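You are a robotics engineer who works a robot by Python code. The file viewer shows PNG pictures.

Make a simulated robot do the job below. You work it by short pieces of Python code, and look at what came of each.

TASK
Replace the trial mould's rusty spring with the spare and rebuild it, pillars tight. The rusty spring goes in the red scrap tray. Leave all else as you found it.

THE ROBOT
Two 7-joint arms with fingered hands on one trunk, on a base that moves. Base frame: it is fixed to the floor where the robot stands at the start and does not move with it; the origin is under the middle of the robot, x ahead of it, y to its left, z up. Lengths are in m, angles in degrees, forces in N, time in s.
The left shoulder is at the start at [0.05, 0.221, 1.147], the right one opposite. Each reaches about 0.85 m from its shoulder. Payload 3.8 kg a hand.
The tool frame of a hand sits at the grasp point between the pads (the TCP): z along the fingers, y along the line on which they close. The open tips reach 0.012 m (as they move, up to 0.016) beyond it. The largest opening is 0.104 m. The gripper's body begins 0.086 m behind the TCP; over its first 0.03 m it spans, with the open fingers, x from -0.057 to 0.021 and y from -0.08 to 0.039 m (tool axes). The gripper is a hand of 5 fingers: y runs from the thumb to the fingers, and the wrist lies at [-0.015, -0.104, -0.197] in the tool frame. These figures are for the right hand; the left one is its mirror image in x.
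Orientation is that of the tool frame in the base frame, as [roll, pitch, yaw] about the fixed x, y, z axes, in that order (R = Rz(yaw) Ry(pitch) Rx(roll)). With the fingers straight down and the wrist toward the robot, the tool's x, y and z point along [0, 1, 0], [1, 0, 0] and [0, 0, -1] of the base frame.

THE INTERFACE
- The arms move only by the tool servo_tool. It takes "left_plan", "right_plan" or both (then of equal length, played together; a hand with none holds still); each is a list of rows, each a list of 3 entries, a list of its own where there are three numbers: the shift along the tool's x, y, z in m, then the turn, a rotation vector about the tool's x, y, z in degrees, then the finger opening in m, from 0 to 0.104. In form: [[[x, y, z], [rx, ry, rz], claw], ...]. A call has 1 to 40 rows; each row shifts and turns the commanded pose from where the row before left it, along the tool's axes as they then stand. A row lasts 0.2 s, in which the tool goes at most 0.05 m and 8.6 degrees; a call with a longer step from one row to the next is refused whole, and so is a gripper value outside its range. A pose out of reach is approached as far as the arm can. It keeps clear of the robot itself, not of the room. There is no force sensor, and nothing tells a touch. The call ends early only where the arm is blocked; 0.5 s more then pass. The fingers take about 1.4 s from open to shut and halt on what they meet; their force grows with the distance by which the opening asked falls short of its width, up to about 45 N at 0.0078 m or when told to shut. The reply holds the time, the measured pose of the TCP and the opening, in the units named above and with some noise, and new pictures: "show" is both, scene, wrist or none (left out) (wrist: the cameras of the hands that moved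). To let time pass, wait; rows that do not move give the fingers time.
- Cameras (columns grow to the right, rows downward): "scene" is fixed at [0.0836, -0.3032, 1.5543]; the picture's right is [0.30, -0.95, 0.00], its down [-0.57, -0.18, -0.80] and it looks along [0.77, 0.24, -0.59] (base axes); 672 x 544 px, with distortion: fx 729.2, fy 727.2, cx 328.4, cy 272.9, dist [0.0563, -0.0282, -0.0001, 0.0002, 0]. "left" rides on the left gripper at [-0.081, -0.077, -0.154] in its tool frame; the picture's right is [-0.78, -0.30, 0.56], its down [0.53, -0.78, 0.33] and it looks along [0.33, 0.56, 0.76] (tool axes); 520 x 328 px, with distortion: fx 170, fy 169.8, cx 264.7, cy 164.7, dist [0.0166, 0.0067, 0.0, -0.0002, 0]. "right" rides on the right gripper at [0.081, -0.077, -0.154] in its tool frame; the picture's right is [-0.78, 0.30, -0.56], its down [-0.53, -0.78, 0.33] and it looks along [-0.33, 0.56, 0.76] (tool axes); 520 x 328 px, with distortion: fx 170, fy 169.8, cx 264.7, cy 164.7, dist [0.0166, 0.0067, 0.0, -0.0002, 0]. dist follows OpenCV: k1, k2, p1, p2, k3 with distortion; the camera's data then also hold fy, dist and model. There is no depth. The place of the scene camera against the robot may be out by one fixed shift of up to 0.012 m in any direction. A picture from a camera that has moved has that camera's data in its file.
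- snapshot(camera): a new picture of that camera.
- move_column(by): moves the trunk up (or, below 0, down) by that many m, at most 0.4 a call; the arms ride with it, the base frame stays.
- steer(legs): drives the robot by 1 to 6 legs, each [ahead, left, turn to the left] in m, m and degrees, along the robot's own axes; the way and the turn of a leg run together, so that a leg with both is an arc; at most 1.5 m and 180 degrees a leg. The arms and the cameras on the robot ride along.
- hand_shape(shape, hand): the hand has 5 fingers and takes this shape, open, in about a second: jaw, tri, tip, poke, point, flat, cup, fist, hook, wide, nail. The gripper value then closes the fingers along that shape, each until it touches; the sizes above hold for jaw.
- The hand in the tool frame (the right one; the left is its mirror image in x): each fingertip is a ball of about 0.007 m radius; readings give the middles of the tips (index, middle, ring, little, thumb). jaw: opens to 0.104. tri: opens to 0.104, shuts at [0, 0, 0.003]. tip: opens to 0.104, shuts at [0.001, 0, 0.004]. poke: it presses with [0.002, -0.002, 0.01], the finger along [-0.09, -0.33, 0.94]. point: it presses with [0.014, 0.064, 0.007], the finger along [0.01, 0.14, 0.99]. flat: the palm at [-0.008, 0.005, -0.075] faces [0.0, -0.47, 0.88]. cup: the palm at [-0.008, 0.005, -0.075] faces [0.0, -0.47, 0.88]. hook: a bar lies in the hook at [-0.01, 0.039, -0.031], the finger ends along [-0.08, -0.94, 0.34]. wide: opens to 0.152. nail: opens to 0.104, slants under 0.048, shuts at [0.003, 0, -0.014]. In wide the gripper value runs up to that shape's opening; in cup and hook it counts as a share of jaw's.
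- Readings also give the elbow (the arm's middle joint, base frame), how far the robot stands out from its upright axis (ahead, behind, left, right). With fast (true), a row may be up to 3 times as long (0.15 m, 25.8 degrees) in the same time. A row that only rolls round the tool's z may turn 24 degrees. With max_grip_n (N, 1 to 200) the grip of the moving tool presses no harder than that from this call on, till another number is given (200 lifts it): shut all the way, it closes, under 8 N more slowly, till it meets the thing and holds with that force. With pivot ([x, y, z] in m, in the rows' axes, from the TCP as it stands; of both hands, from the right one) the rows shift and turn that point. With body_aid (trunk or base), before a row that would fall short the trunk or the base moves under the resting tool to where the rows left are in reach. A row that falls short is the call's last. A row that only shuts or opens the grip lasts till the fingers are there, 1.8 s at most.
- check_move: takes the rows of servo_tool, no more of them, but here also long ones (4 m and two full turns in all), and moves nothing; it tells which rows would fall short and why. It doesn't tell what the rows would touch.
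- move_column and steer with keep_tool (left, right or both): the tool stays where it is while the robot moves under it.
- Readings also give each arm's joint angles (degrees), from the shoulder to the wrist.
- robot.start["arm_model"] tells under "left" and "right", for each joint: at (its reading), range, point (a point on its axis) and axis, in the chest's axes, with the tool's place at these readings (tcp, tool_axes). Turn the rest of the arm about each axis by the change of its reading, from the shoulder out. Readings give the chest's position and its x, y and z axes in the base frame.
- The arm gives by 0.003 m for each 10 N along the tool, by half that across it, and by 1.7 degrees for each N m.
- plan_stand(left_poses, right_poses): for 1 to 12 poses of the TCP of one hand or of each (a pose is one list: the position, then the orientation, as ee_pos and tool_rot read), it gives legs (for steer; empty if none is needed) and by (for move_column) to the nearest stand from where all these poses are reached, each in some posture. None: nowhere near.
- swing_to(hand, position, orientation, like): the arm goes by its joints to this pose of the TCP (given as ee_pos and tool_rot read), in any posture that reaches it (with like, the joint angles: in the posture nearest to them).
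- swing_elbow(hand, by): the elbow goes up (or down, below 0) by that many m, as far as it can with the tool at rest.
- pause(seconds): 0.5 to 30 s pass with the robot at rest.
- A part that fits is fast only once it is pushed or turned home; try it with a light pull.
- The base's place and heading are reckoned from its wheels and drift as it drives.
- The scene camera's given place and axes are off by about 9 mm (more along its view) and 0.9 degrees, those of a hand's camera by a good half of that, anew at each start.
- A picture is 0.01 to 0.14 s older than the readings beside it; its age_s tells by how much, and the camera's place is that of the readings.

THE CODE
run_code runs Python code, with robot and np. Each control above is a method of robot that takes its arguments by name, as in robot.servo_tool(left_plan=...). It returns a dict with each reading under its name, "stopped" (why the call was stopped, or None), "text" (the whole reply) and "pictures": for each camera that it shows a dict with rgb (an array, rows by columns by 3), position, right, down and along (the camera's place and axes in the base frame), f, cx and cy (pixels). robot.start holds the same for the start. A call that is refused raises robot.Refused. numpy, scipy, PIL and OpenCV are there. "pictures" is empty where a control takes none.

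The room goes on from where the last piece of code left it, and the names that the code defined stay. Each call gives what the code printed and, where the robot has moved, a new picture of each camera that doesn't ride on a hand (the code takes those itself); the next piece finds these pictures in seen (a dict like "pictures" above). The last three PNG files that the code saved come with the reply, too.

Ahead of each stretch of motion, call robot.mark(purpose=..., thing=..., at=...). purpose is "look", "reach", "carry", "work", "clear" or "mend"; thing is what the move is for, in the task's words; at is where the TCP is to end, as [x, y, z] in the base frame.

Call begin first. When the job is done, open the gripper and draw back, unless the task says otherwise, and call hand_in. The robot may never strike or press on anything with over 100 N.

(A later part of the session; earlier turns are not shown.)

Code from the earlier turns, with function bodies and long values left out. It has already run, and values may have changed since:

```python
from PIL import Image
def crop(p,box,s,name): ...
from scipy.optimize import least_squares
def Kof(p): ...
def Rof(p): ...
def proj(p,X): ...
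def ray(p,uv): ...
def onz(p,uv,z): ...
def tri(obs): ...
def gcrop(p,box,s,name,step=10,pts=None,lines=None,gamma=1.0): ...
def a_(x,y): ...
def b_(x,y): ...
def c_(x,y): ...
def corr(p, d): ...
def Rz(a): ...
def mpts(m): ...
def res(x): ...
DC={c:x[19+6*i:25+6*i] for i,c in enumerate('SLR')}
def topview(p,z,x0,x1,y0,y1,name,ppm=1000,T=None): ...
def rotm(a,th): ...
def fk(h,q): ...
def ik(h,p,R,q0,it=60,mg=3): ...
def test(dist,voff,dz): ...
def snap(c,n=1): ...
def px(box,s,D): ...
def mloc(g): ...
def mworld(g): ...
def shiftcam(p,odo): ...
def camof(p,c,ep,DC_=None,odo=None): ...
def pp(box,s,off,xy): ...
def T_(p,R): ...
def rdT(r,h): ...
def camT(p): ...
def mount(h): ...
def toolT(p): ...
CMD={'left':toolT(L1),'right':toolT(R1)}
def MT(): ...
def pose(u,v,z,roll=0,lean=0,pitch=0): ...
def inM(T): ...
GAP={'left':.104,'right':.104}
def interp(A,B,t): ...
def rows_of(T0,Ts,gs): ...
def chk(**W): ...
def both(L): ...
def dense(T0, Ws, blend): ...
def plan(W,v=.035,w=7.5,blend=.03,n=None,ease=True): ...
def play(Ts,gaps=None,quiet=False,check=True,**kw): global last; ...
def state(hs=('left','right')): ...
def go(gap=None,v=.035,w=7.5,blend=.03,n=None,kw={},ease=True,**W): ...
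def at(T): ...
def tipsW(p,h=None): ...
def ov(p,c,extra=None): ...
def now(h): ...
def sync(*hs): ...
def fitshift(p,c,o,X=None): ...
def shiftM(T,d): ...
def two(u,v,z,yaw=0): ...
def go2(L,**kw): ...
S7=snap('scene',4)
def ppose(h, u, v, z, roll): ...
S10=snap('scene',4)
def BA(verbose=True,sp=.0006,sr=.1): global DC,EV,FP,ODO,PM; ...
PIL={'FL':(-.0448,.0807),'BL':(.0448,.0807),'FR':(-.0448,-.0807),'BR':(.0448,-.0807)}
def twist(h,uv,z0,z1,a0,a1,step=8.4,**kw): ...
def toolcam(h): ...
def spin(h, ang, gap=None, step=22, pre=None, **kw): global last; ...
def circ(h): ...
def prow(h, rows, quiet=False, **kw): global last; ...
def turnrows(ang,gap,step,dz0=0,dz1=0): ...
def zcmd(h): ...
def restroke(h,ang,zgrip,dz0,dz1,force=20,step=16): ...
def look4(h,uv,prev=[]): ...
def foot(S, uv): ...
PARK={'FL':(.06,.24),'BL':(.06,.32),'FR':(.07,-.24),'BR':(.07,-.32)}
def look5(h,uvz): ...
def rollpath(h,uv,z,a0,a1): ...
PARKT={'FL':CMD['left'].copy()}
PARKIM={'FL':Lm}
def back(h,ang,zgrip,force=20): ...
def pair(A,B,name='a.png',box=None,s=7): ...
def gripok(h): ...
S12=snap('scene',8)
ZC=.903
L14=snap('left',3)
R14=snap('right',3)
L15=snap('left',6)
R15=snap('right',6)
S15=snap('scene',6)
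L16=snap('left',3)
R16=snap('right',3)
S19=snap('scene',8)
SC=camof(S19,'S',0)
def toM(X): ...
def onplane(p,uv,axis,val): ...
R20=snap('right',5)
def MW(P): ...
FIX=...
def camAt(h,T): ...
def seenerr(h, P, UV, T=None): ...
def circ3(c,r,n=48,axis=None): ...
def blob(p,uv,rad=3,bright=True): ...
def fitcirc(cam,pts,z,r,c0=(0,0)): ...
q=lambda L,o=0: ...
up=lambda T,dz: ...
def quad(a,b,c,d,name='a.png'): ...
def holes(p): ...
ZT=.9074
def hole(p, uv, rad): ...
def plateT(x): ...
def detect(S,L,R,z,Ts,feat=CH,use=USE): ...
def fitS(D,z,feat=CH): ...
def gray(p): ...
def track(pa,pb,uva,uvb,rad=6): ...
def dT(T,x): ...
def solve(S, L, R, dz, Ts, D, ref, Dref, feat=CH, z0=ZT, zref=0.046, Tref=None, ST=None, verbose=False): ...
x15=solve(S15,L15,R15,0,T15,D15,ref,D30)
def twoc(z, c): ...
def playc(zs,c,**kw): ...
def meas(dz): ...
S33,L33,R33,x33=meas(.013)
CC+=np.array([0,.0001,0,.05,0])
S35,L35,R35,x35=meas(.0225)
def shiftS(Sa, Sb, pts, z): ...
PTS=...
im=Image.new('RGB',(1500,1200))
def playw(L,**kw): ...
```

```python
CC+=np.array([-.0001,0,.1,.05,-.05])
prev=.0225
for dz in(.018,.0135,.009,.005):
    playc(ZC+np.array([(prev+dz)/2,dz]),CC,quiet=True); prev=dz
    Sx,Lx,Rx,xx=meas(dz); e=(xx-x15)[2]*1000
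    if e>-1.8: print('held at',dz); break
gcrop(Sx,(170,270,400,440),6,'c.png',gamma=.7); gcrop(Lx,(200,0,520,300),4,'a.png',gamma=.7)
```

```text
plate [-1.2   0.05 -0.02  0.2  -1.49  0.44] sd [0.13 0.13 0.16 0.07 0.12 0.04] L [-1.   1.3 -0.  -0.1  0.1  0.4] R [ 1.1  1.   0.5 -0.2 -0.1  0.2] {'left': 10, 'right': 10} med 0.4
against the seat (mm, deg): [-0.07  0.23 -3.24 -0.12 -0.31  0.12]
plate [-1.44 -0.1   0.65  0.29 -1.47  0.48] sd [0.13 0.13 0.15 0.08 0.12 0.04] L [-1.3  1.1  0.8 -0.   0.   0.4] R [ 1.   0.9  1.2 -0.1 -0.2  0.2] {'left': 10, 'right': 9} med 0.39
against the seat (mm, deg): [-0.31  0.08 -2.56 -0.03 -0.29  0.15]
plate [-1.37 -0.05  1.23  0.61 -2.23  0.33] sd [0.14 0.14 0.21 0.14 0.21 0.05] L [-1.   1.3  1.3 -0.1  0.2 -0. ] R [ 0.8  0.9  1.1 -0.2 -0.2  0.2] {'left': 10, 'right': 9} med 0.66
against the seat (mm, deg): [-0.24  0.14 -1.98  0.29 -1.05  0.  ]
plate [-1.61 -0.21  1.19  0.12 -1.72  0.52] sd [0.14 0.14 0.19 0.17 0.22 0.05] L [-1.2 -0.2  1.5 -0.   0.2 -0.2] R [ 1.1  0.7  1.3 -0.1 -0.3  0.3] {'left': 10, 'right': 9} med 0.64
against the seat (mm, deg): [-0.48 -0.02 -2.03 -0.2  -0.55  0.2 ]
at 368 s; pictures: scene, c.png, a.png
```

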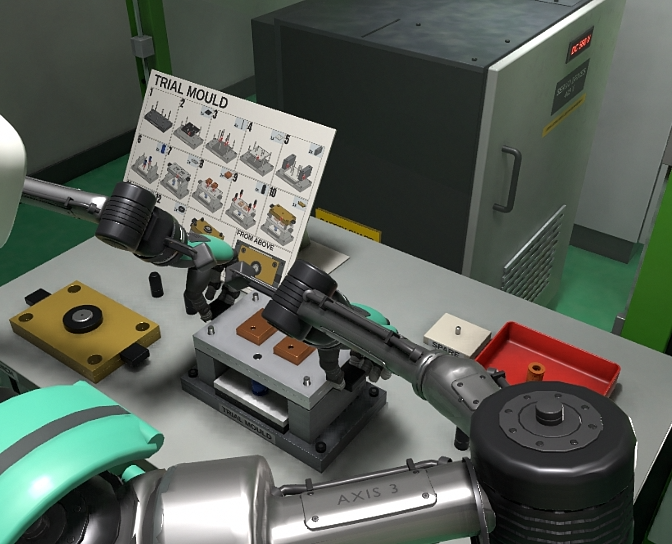

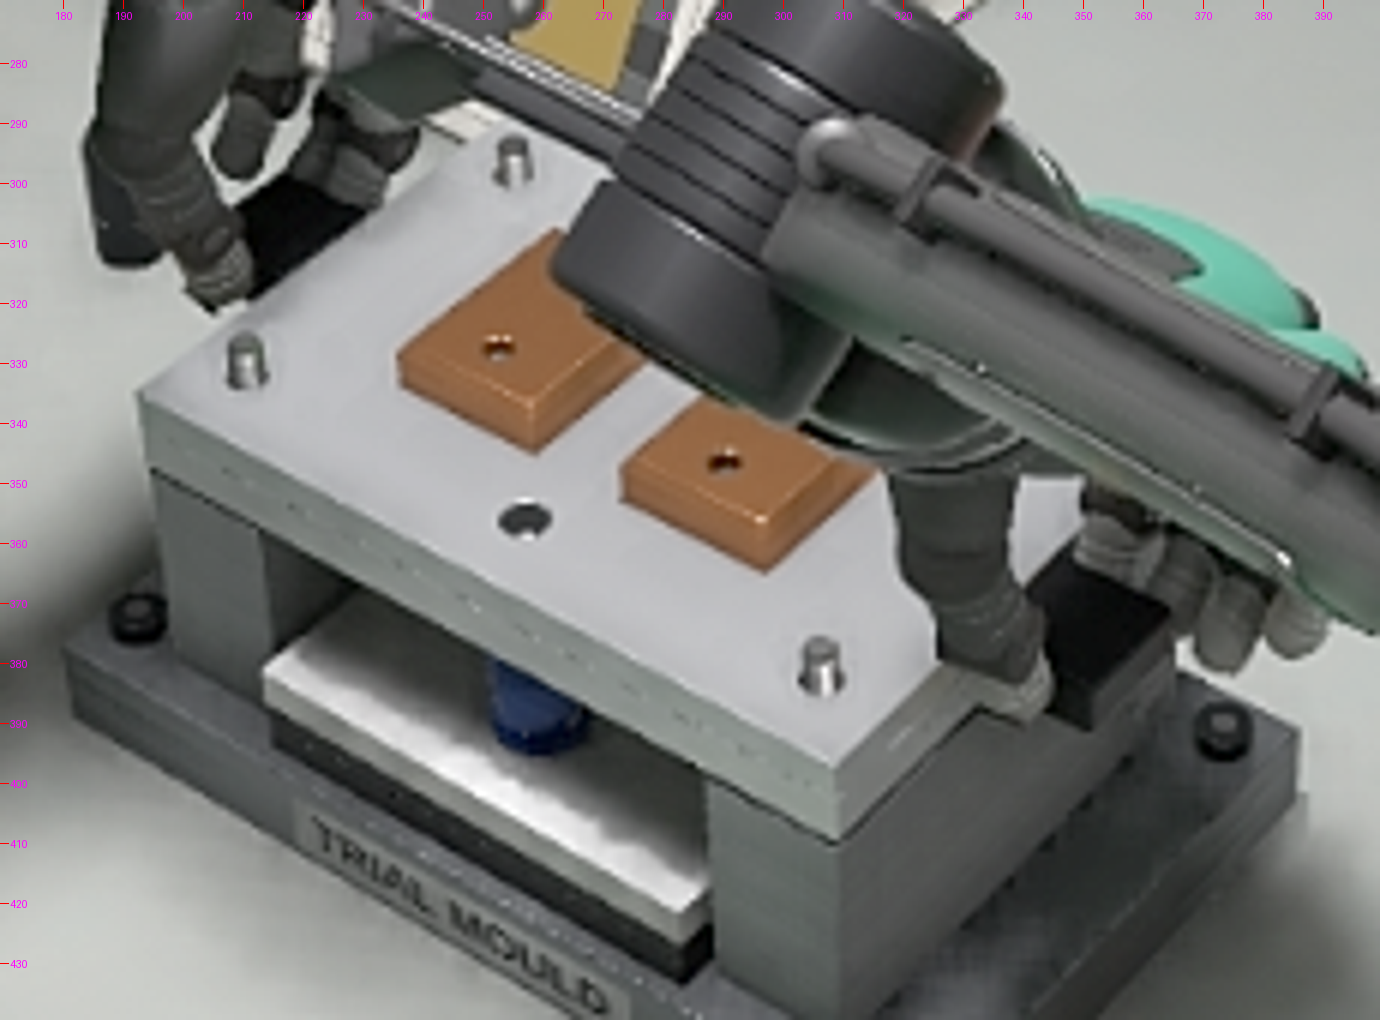

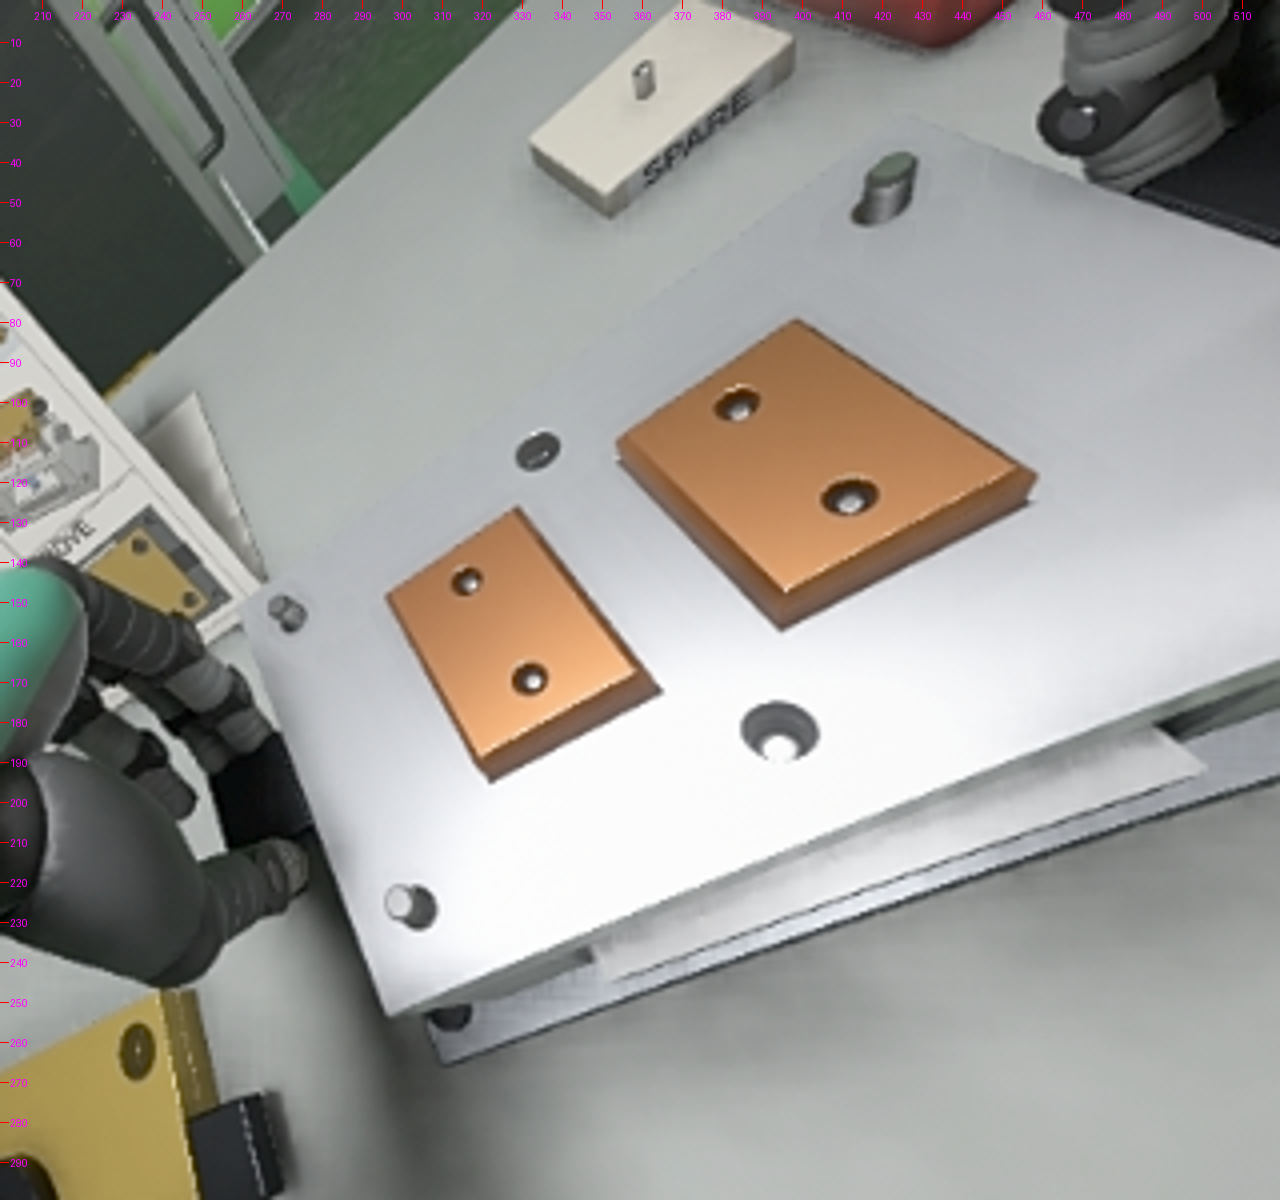

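```python
playc(ZC+np.array([.003,.001,-.001]),CC)
Sx,Lx,Rx,xx=meas(-.001)
print('against the old seat',shiftS(S15,Sx,PTS,ZT))
im=Image.new('RGB',(1380,1500)); im.paste(gcrop(S15,(170,300,400,425),6,None,gamma=.7),(0,0)); im.paste(gcrop(Sx,(170,300,400,425),6,None,gamma=.7),(0,750)); im.save('c.png')
```

```text
368.5s left cmd [-0.0016  0.1128  0.9025] [ 0.3 -0.9 -0.1] err mm [0.9 1.  4.5] [-0.08  0.05  0.13] gap 0.0196 q [92.0, 52.1, -91.8, 125.3, 45.8, -77.9, 79.3]
368.5s right cmd [-0.002  -0.1142  0.9015] [ 0.3 -0.9 -0.1] err mm [-0.1  0.9  4.4] [ 0.06 -0.19 -0.06] gap 0.0212 q [109.1, 49.9, -109.9, 124.8, 50.0, -69.0, 85.5]
Traceback (most recent call last):
  File "code84", line 3, in <module>
    Sx,Lx,Rx,xx=meas(-.001)
                ~~~~^^^^^^^
  File "code76", line 12, in meas
    D=detect(S,L,R,ZT+dz-.003,Ts); x=solve(S,L,R,dz,Ts,D,ref,D30)
  File "code74", line 28, in detect
    a=hole(p,uv,rad)
  File "code74", line 16, in hole
    uv=np.array([u-rad+(M['m10']/M['m00']+.5)/8-.5,v-rad+(M['m01']/M['m00']+.5)/8-.5])
                        ~~~~~~~~^~~~~~~~~
ZeroDivisionError: float division by zero
at 369 s; pictures: scene
```

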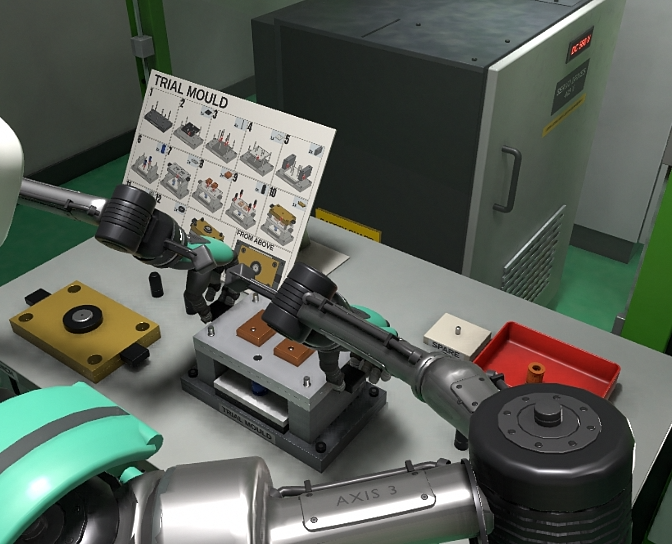

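```python
Sx=snap('scene',8)
print('against the old seat',shiftS(S15,Sx,PTS,ZT))
im=Image.new('RGB',(1380,1500)); im.paste(gcrop(S15,(170,300,400,425),6,None,gamma=.7),(0,0)); im.paste(gcrop(Sx,(170,300,400,425),6,None,gamma=.7),(0,750)); im.save('c.png')
```

```text
against the old seat (array([-0.06,  0.21,  0.17]), 11, np.float64(1.03))
at 369 s; pictures: c.png
```

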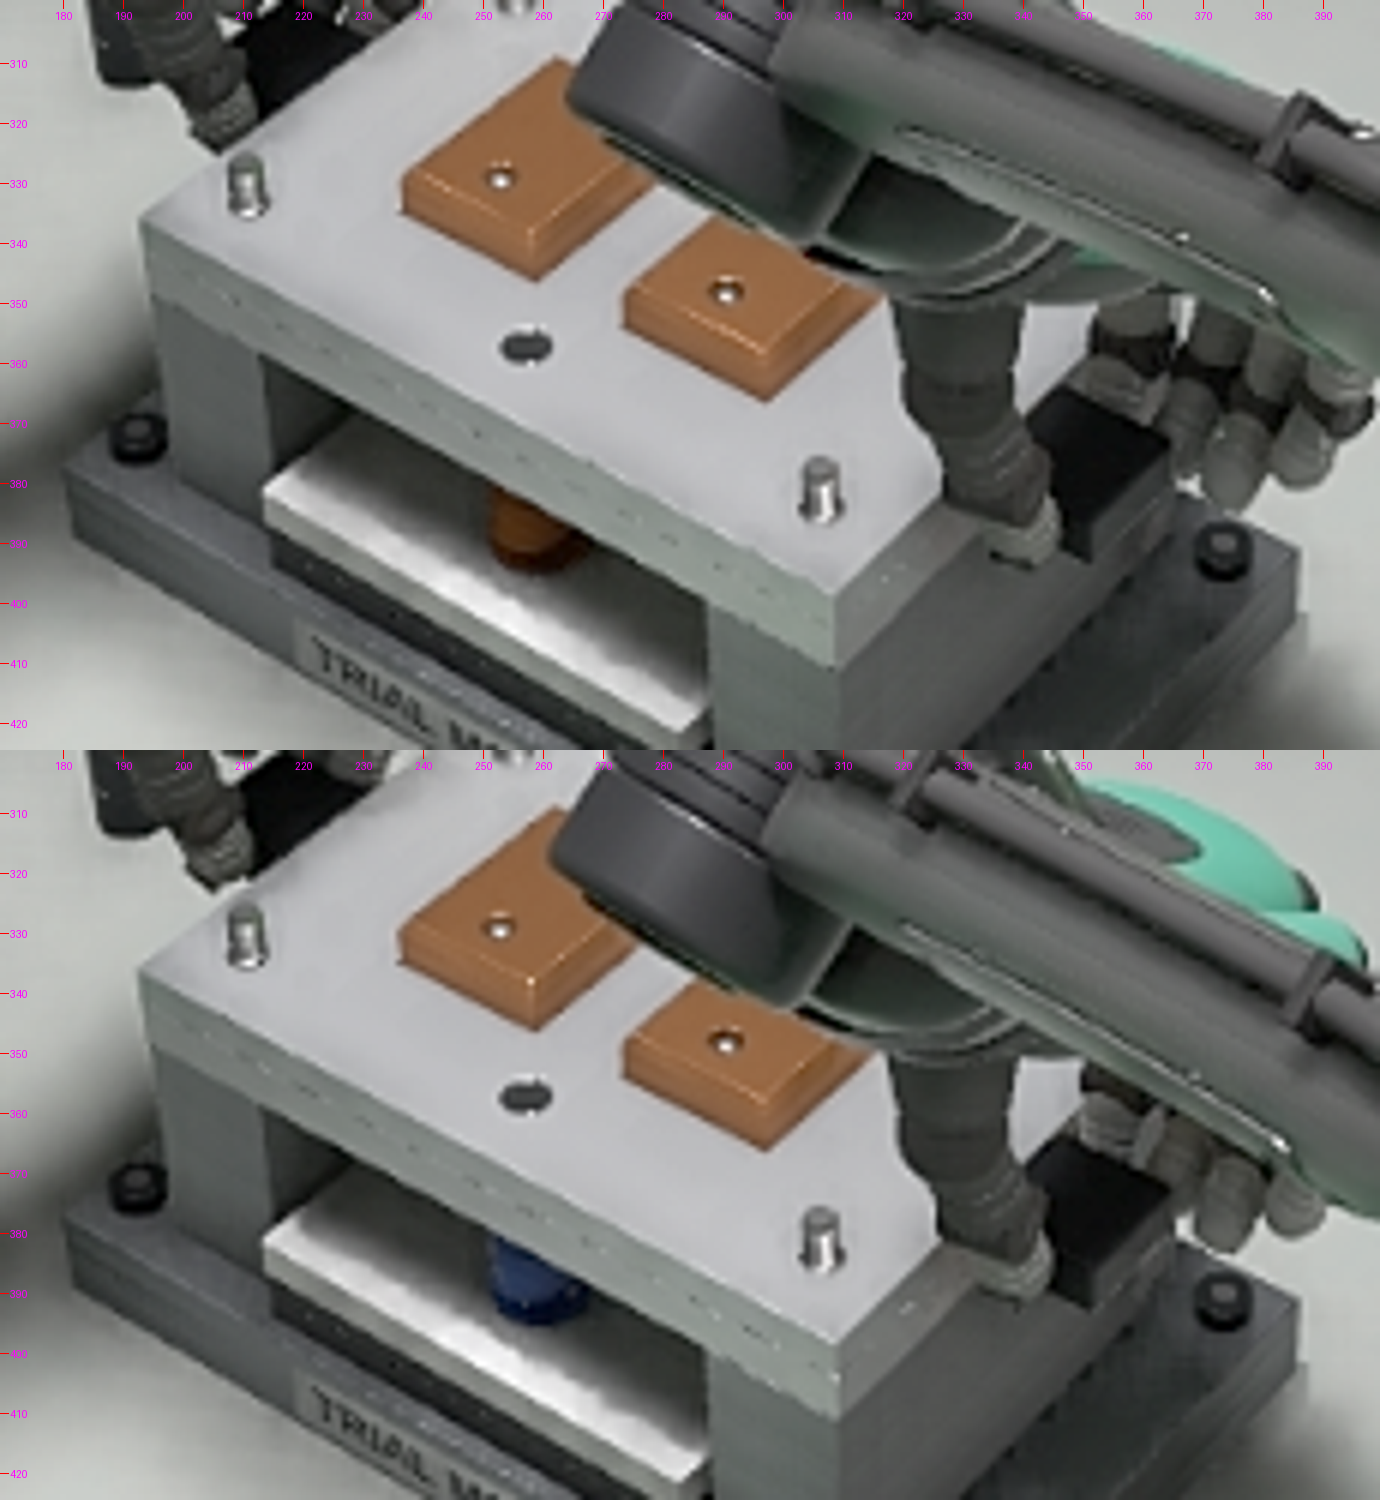

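```python
robot.mark(purpose='clear',thing='core plate',at=at(pose(0,-.1135,.96)))
playc(ZC+np.array([.0025,.0025]),CC,gaps=dict(left=[0,.05],right=[0,.05]))
AX={'left':np.array([.001,.002]),'right':np.array([-.001,.002])}
ZP=.8275
robot.mark(purpose='reach',thing='back left pillar (on the bench)',at=at(pose(*PARK['BL'],ZP)))
W=dict(left=[pose(0,.1145,.955),pose(.03,.25,.96,-10),ppose('left',*PARK['BL'],.91,-20),ppose('left',*PARK['BL'],ZP,-20)],
       right=[pose(0,-.1145,.955),pose(.03,-.22,.96,8),ppose('right',.06,-.30,.94,16),ppose('right',*PARK['BR'],.91,20)])
Ts=plan(W,v=.028,w=8,blend=.03); n=len(Ts['left'])
play(Ts,{k:[.05]*3+[.036]*(n-3) for k in Ts})
h='left'; La=snap(h,4); pair(PARKIM['BL'],La)
S37=snap('scene',8); print('seat',shiftS(S12,S37,PTS,ZT)); gcrop(S37,(170,270,400,440),6,'c.png',gamma=.7)
```

```text
371.0s left cmd [-0.0016  0.1128  0.906 ] [ 0.3 -0.9 -0.1] err mm [-0.   0.5  1.3] [-0.07  0.05  0.14] gap 0.0501 q [91.9, 52.2, -91.7, 125.2, 45.8, -77.9, 79.2]
371.0s right cmd [-0.002  -0.1142  0.905 ] [ 0.3 -0.9 -0.1] err mm [-0.7 -1.4  1.1] [-0.1  -0.23 -0.36] gap 0.0511 q [109.0, 50.0, -109.9, 124.8, 50.0, -69.1, 85.5]
374.3s left cmd [0.0578 0.3197 0.8275] [  0.   0. -20.] err mm [-2.4  0.8  1.6] [-0.13 -0.1   0.37] gap 0.0364 q [83.5, 74.8, -93.5, 101.8, 73.4, -37.4, 14.8]
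374.3s right cmd [ 0.0678 -0.3197  0.91  ] [ 0.  0. 20.] err mm [-1.7  0.9 -0.4] [ 0.01 -0.03 -0.13] gap 0.0365 q [109.2, 72.7, -109.9, 101.2, 85.3, -43.8, 10.3]
seat (array([-0.14,  0.32,  0.28]), 13, np.float64(0.12))
at 374 s; pictures: scene, a.png, c.png
```

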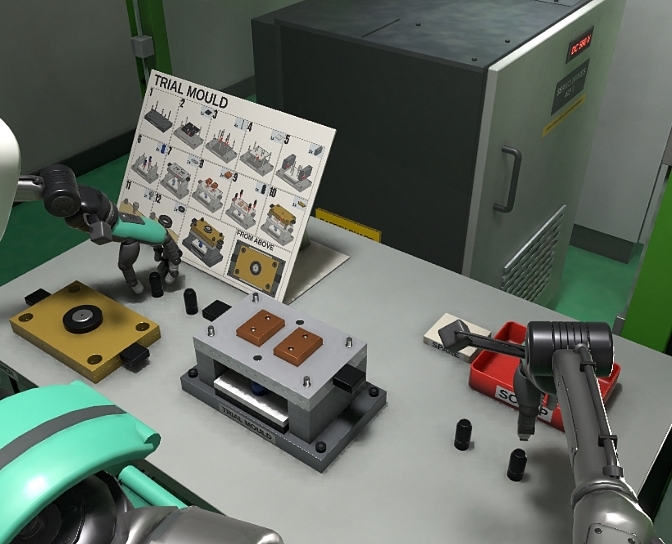

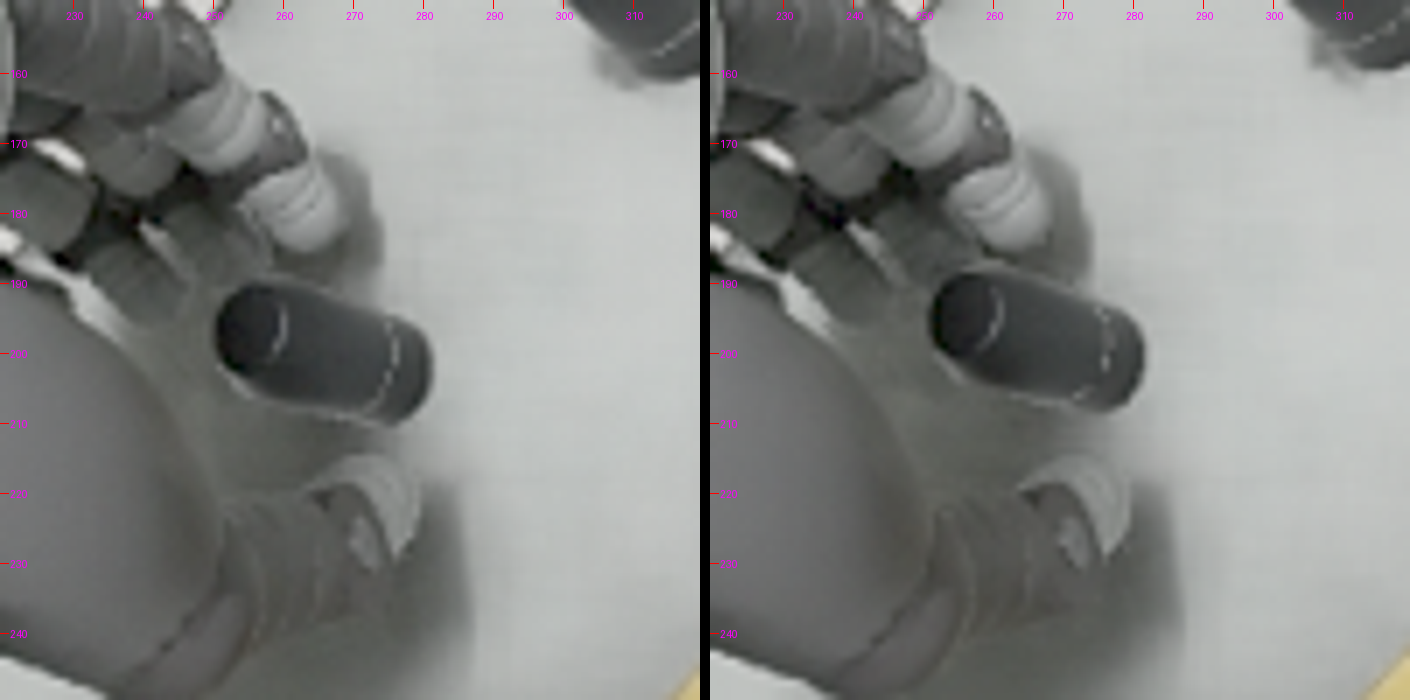

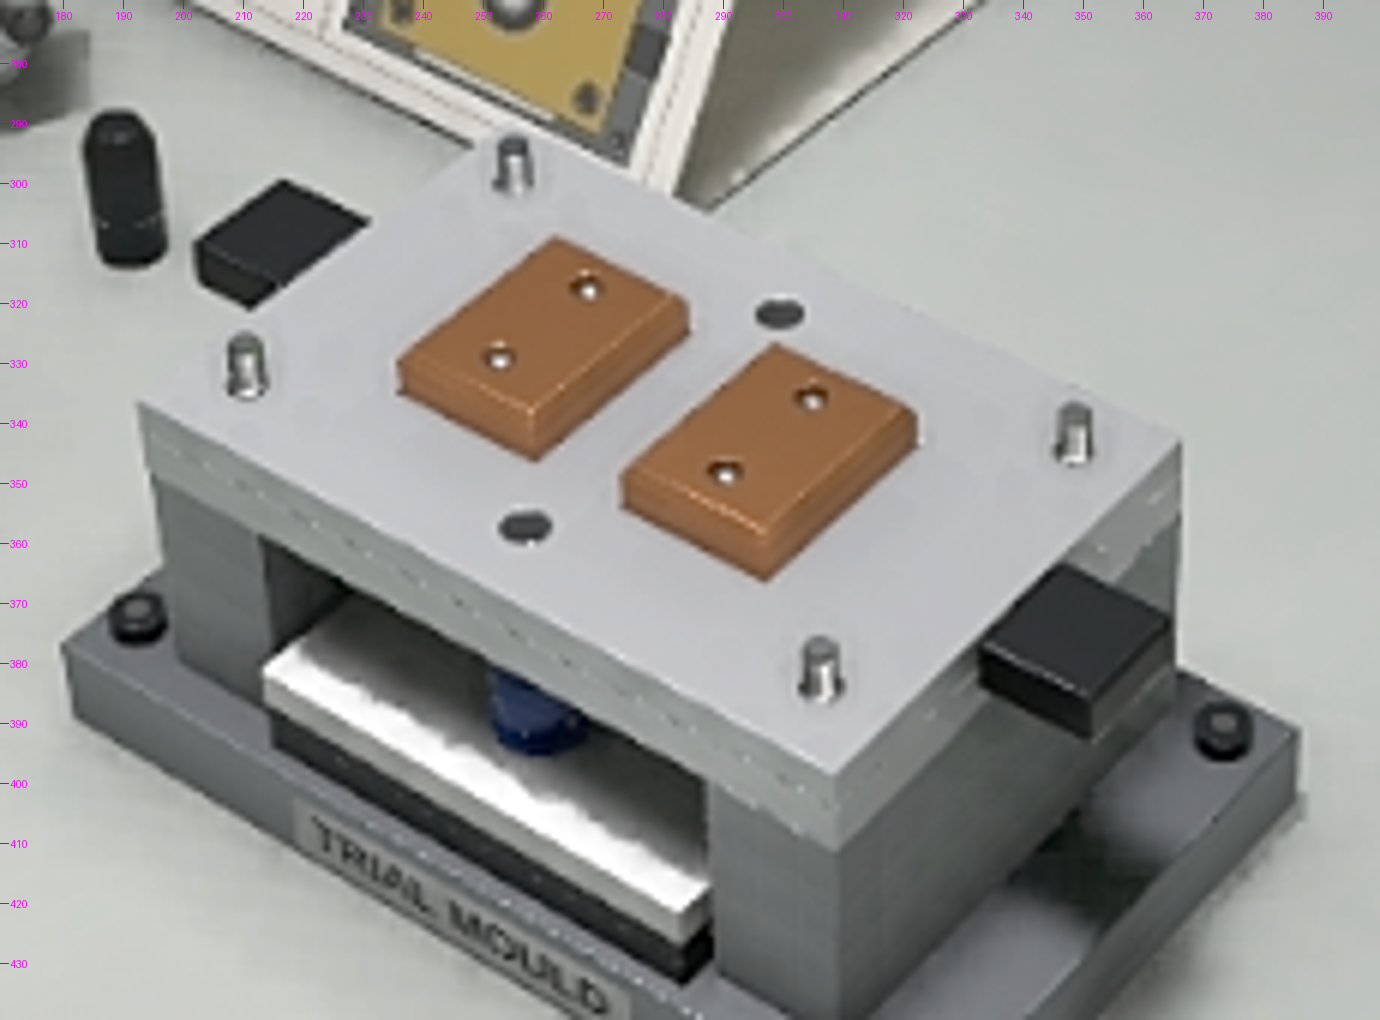

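```python
import inspect
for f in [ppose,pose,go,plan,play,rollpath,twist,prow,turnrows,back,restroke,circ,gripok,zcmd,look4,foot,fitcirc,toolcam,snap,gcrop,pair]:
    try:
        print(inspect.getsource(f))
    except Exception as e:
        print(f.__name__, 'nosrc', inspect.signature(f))
print(AX,PARK,PIL,GAP)
```

```text
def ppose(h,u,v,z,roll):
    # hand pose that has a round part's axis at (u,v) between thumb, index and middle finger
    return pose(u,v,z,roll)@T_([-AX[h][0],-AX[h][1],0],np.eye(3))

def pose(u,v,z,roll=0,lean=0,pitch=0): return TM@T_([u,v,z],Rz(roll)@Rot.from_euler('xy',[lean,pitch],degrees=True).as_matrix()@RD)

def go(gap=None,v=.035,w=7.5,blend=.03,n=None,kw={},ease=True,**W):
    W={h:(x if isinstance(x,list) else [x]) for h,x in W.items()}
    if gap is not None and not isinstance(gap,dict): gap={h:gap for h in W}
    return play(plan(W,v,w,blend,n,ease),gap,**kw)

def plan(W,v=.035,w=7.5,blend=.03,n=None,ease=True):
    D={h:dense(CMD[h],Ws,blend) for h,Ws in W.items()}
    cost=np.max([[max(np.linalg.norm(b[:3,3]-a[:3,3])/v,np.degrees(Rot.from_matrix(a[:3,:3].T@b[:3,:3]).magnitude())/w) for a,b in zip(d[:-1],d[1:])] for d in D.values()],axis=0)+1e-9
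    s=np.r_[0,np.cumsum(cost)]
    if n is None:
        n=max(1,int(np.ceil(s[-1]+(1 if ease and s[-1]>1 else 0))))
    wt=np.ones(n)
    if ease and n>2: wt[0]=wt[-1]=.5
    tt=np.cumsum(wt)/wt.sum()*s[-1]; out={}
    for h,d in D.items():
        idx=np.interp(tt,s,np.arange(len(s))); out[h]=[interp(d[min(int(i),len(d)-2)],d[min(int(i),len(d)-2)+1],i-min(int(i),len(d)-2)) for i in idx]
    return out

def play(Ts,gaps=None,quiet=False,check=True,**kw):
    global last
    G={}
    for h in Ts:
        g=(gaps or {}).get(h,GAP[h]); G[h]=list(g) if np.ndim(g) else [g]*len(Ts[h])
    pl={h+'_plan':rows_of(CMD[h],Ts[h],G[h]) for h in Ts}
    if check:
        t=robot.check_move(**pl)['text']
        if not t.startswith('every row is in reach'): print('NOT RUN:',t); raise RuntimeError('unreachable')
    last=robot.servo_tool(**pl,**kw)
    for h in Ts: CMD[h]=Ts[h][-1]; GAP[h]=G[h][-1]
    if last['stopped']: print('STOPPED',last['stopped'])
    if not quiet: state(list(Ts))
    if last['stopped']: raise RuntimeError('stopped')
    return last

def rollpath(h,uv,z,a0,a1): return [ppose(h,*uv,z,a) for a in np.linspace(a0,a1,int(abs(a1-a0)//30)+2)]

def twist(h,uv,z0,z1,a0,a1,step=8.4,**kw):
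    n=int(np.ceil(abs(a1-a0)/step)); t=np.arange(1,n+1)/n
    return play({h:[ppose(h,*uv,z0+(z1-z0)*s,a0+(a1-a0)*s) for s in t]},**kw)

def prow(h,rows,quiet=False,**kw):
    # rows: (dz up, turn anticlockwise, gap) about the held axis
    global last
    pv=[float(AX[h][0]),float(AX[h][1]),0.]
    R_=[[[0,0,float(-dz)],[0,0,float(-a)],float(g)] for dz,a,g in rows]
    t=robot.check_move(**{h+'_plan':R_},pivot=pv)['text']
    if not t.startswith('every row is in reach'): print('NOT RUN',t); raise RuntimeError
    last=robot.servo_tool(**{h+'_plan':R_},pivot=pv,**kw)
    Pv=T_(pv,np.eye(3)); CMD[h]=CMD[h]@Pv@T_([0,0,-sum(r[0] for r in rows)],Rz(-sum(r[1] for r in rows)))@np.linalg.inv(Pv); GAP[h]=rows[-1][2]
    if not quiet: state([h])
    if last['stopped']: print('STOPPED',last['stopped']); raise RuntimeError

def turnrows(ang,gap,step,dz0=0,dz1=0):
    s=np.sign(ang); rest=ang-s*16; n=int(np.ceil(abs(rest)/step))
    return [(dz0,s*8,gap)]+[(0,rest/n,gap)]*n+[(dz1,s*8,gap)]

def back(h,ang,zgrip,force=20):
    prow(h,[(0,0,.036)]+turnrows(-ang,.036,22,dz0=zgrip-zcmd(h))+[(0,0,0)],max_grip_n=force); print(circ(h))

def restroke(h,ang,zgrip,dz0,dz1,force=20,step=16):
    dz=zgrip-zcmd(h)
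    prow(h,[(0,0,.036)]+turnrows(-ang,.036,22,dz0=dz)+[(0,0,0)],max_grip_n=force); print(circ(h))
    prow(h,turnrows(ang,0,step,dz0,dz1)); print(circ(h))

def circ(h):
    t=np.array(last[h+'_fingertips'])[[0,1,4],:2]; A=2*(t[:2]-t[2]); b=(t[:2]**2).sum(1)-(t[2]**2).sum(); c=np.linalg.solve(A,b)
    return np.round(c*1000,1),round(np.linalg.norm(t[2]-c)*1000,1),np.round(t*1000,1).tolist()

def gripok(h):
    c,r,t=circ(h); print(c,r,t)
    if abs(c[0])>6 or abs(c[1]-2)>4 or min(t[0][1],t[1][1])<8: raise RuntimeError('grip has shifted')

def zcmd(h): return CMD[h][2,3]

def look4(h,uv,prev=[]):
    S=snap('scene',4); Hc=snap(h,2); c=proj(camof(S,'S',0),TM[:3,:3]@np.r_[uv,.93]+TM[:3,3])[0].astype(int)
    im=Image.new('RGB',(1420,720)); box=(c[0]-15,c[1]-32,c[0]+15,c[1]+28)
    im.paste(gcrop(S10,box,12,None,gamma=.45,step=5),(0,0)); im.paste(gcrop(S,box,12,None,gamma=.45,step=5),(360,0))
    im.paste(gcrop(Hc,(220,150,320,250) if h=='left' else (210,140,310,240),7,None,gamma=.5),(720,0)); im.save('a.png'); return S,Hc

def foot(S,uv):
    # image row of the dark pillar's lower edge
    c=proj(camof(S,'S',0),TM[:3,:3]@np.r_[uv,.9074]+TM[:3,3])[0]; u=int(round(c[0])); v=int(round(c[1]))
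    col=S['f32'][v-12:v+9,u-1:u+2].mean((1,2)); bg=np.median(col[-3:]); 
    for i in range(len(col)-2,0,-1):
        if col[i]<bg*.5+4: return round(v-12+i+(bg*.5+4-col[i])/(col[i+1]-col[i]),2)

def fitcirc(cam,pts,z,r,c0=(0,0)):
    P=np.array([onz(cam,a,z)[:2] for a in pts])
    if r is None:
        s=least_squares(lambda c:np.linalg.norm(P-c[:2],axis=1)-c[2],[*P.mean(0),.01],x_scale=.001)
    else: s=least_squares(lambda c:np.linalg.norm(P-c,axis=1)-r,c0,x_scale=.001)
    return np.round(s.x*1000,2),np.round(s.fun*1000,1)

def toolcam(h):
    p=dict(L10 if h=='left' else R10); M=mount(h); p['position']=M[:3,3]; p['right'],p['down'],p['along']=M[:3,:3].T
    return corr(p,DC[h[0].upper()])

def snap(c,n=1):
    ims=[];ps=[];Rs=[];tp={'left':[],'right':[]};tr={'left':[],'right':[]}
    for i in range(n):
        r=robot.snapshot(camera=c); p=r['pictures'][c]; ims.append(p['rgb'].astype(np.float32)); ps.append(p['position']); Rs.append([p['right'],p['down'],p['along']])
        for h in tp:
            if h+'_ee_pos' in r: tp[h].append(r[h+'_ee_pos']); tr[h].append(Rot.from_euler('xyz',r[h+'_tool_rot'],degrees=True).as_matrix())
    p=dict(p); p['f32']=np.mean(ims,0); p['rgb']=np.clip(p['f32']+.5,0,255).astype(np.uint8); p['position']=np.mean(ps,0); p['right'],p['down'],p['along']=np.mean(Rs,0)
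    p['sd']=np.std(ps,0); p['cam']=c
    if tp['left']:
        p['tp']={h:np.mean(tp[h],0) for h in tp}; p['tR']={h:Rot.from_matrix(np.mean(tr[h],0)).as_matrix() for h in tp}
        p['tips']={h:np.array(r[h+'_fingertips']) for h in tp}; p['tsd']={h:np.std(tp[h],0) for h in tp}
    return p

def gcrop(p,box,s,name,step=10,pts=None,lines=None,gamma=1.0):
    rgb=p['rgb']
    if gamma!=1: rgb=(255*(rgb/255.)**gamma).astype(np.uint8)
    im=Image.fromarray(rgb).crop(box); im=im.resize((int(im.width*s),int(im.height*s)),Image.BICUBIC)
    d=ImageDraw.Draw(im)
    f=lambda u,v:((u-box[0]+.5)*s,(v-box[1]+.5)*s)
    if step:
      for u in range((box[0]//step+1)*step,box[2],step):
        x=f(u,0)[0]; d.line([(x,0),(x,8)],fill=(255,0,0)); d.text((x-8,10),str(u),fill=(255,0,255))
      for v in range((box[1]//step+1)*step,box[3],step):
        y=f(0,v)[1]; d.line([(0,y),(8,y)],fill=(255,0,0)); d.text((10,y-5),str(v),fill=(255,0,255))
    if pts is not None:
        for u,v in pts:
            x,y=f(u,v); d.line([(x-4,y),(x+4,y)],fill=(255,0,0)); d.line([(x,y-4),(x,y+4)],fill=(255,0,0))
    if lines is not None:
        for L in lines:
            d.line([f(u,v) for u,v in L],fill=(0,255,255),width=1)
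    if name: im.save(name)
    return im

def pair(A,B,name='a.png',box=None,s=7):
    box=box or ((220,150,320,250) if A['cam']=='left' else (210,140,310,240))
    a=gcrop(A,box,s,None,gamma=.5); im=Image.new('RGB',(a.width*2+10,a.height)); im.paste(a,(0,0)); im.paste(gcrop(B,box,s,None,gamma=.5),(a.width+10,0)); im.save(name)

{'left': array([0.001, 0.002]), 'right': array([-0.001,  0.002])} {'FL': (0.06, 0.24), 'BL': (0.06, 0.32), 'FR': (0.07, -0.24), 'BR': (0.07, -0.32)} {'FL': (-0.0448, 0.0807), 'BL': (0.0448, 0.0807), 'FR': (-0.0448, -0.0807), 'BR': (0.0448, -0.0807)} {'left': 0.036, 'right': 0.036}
at 374 s; pictures: none, as the robot has not moved
```

```python
S=snap('scene',4); La=snap('left',3)
Image.fromarray(S['rgb']).resize((1344,1088),Image.BICUBIC).save('s.png')
pair(PARKIM['BL'],La,'a.png')
print(toM(CMD['left'][:3,3]), toM(La['tp']['left']))
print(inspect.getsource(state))
print({k:toM(v[:3,3]) for k,v in PARKT.items()})
```

```text
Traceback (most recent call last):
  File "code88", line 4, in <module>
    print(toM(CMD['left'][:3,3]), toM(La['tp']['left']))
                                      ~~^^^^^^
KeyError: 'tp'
at 374 s; pictures: s.png, a.png
```

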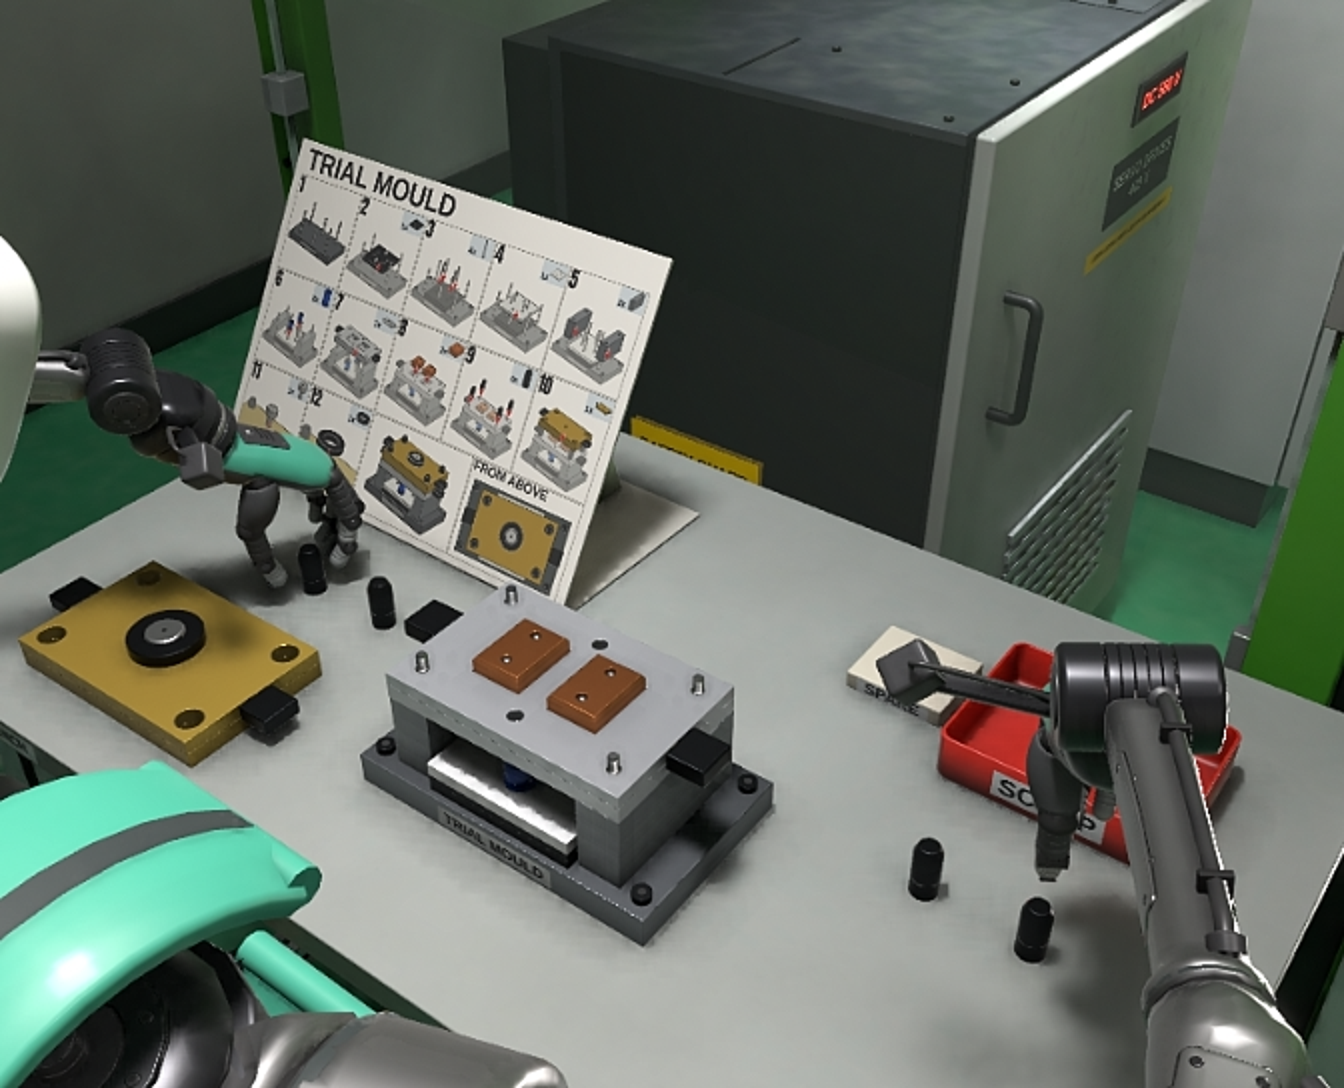

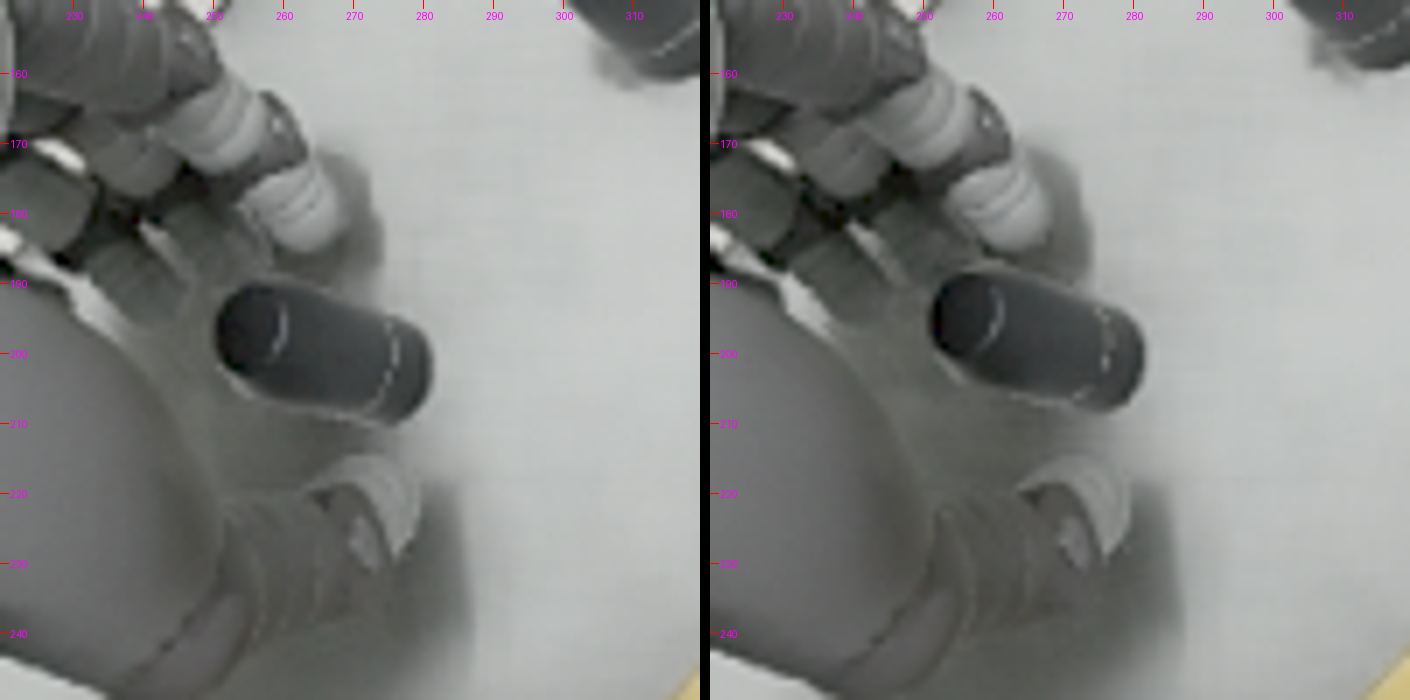

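```python
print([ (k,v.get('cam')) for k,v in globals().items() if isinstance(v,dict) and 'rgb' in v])
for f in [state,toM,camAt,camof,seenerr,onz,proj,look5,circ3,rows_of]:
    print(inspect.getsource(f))
print({k:toM(v[:3,3]) for k,v in PARKT.items()})
print(toM(CMD['left'][:3,3]), La['position'], camAt('left',CMD['left'])['position'])
print(FIX, DC)
```

```text
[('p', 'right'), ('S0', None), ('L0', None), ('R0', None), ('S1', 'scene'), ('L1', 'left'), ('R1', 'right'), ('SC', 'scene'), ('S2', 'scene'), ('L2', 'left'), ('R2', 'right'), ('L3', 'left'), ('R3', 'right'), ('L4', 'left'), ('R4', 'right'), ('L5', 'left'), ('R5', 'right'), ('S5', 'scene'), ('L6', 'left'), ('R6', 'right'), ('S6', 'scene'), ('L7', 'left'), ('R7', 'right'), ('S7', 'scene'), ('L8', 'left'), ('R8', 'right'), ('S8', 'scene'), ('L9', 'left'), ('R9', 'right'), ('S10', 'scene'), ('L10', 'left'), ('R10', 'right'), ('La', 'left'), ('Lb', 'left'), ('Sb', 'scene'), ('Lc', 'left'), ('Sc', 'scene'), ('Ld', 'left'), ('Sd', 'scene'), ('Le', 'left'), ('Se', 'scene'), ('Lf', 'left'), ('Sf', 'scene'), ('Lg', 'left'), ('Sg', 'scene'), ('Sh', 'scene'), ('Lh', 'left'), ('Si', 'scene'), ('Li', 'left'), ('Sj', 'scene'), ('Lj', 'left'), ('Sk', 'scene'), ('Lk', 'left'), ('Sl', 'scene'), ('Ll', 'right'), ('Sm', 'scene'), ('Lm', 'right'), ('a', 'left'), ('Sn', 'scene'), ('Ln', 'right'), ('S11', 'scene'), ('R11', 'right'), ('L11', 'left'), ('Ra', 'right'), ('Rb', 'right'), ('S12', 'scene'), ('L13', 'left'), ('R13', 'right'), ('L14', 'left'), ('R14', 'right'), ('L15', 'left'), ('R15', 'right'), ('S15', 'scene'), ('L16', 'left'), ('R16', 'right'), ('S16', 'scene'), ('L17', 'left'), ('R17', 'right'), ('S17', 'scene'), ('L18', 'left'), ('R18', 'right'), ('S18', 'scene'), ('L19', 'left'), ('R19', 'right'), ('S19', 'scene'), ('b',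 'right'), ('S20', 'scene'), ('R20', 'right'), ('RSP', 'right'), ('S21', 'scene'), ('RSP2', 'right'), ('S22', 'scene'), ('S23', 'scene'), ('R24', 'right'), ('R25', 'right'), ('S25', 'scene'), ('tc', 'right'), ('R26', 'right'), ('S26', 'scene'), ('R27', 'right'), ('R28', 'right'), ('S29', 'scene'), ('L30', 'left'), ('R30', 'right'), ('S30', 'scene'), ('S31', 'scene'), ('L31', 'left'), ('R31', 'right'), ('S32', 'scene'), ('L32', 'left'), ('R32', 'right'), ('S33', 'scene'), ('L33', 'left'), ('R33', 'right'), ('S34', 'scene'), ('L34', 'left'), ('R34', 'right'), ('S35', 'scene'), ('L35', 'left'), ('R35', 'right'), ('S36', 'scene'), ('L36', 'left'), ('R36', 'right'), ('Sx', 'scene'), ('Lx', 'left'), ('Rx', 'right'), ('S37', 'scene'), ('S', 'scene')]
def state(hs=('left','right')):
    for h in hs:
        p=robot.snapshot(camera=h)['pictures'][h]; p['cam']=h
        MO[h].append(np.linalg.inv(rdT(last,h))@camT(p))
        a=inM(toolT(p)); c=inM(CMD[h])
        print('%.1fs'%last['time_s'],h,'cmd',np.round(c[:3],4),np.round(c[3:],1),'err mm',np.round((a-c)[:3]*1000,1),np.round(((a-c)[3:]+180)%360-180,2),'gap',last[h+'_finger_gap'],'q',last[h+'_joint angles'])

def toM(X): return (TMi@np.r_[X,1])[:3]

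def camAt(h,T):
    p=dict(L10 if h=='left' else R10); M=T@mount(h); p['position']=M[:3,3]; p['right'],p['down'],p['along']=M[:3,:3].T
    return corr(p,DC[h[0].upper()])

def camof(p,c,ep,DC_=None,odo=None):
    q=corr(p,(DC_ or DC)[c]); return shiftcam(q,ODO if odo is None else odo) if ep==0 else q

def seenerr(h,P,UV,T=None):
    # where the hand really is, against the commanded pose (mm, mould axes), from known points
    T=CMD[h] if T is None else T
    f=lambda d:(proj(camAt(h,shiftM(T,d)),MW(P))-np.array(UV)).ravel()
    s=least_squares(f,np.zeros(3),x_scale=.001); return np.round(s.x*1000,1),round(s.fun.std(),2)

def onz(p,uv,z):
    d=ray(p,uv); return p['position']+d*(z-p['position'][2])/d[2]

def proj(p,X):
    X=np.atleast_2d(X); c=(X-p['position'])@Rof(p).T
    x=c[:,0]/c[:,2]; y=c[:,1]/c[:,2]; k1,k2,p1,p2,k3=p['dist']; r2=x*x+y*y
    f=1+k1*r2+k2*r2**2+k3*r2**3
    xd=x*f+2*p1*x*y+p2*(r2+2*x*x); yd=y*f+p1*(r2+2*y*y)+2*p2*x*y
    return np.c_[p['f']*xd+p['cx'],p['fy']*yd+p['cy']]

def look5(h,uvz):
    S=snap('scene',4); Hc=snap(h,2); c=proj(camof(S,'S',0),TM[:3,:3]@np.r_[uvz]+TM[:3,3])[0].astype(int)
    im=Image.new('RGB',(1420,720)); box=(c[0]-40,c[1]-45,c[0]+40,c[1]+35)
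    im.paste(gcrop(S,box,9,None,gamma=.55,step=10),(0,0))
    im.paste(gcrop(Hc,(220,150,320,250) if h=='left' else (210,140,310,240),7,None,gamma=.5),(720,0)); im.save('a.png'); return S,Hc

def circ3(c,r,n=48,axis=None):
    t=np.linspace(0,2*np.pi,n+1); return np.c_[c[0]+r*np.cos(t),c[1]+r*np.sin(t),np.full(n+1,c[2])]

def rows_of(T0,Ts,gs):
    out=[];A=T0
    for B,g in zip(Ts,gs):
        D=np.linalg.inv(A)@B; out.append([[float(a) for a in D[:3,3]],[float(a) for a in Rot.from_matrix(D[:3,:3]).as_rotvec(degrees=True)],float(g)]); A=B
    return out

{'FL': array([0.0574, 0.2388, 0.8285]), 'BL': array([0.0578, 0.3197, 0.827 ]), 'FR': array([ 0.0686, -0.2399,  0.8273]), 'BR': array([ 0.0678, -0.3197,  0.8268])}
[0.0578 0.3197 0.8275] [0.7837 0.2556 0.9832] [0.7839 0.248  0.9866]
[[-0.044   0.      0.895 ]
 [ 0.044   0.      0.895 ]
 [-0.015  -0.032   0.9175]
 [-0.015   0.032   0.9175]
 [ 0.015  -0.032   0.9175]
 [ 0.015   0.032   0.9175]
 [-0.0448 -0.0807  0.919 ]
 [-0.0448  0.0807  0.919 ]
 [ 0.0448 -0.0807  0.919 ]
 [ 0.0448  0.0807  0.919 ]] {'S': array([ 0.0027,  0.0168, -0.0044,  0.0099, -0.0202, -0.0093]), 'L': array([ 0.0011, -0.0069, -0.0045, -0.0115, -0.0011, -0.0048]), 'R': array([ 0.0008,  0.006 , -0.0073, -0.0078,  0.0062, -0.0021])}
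at 374 s; pictures: none, as the robot has not moved
```

```python
h='left'
T=CMD[h]@T_([0,.0017,0],np.eye(3))
robot.mark(purpose='reach',thing='back-left pillar',at=at(T))
play({h:[T,T]},{h:[.036,0]},max_grip_n=20)
print(circ(h))
La2=snap('left',3); pair(La,La2)
```

```text
376.0s left cmd [0.0594 0.3192 0.8275] [  0.   0. -20.] err mm [-2.6  2.3  1.4] [-0.02 -0.1   0.38] gap 0.0119 q [83.4, 74.4, -93.4, 101.3, 73.5, -37.5, 14.7]
(array([-1.2,  2.5]), np.float64(15.1), [[-5.9, 16.9], [11.4, 10.9], [-0.2, -12.6]])
at 376 s; pictures: scene, a.png
```

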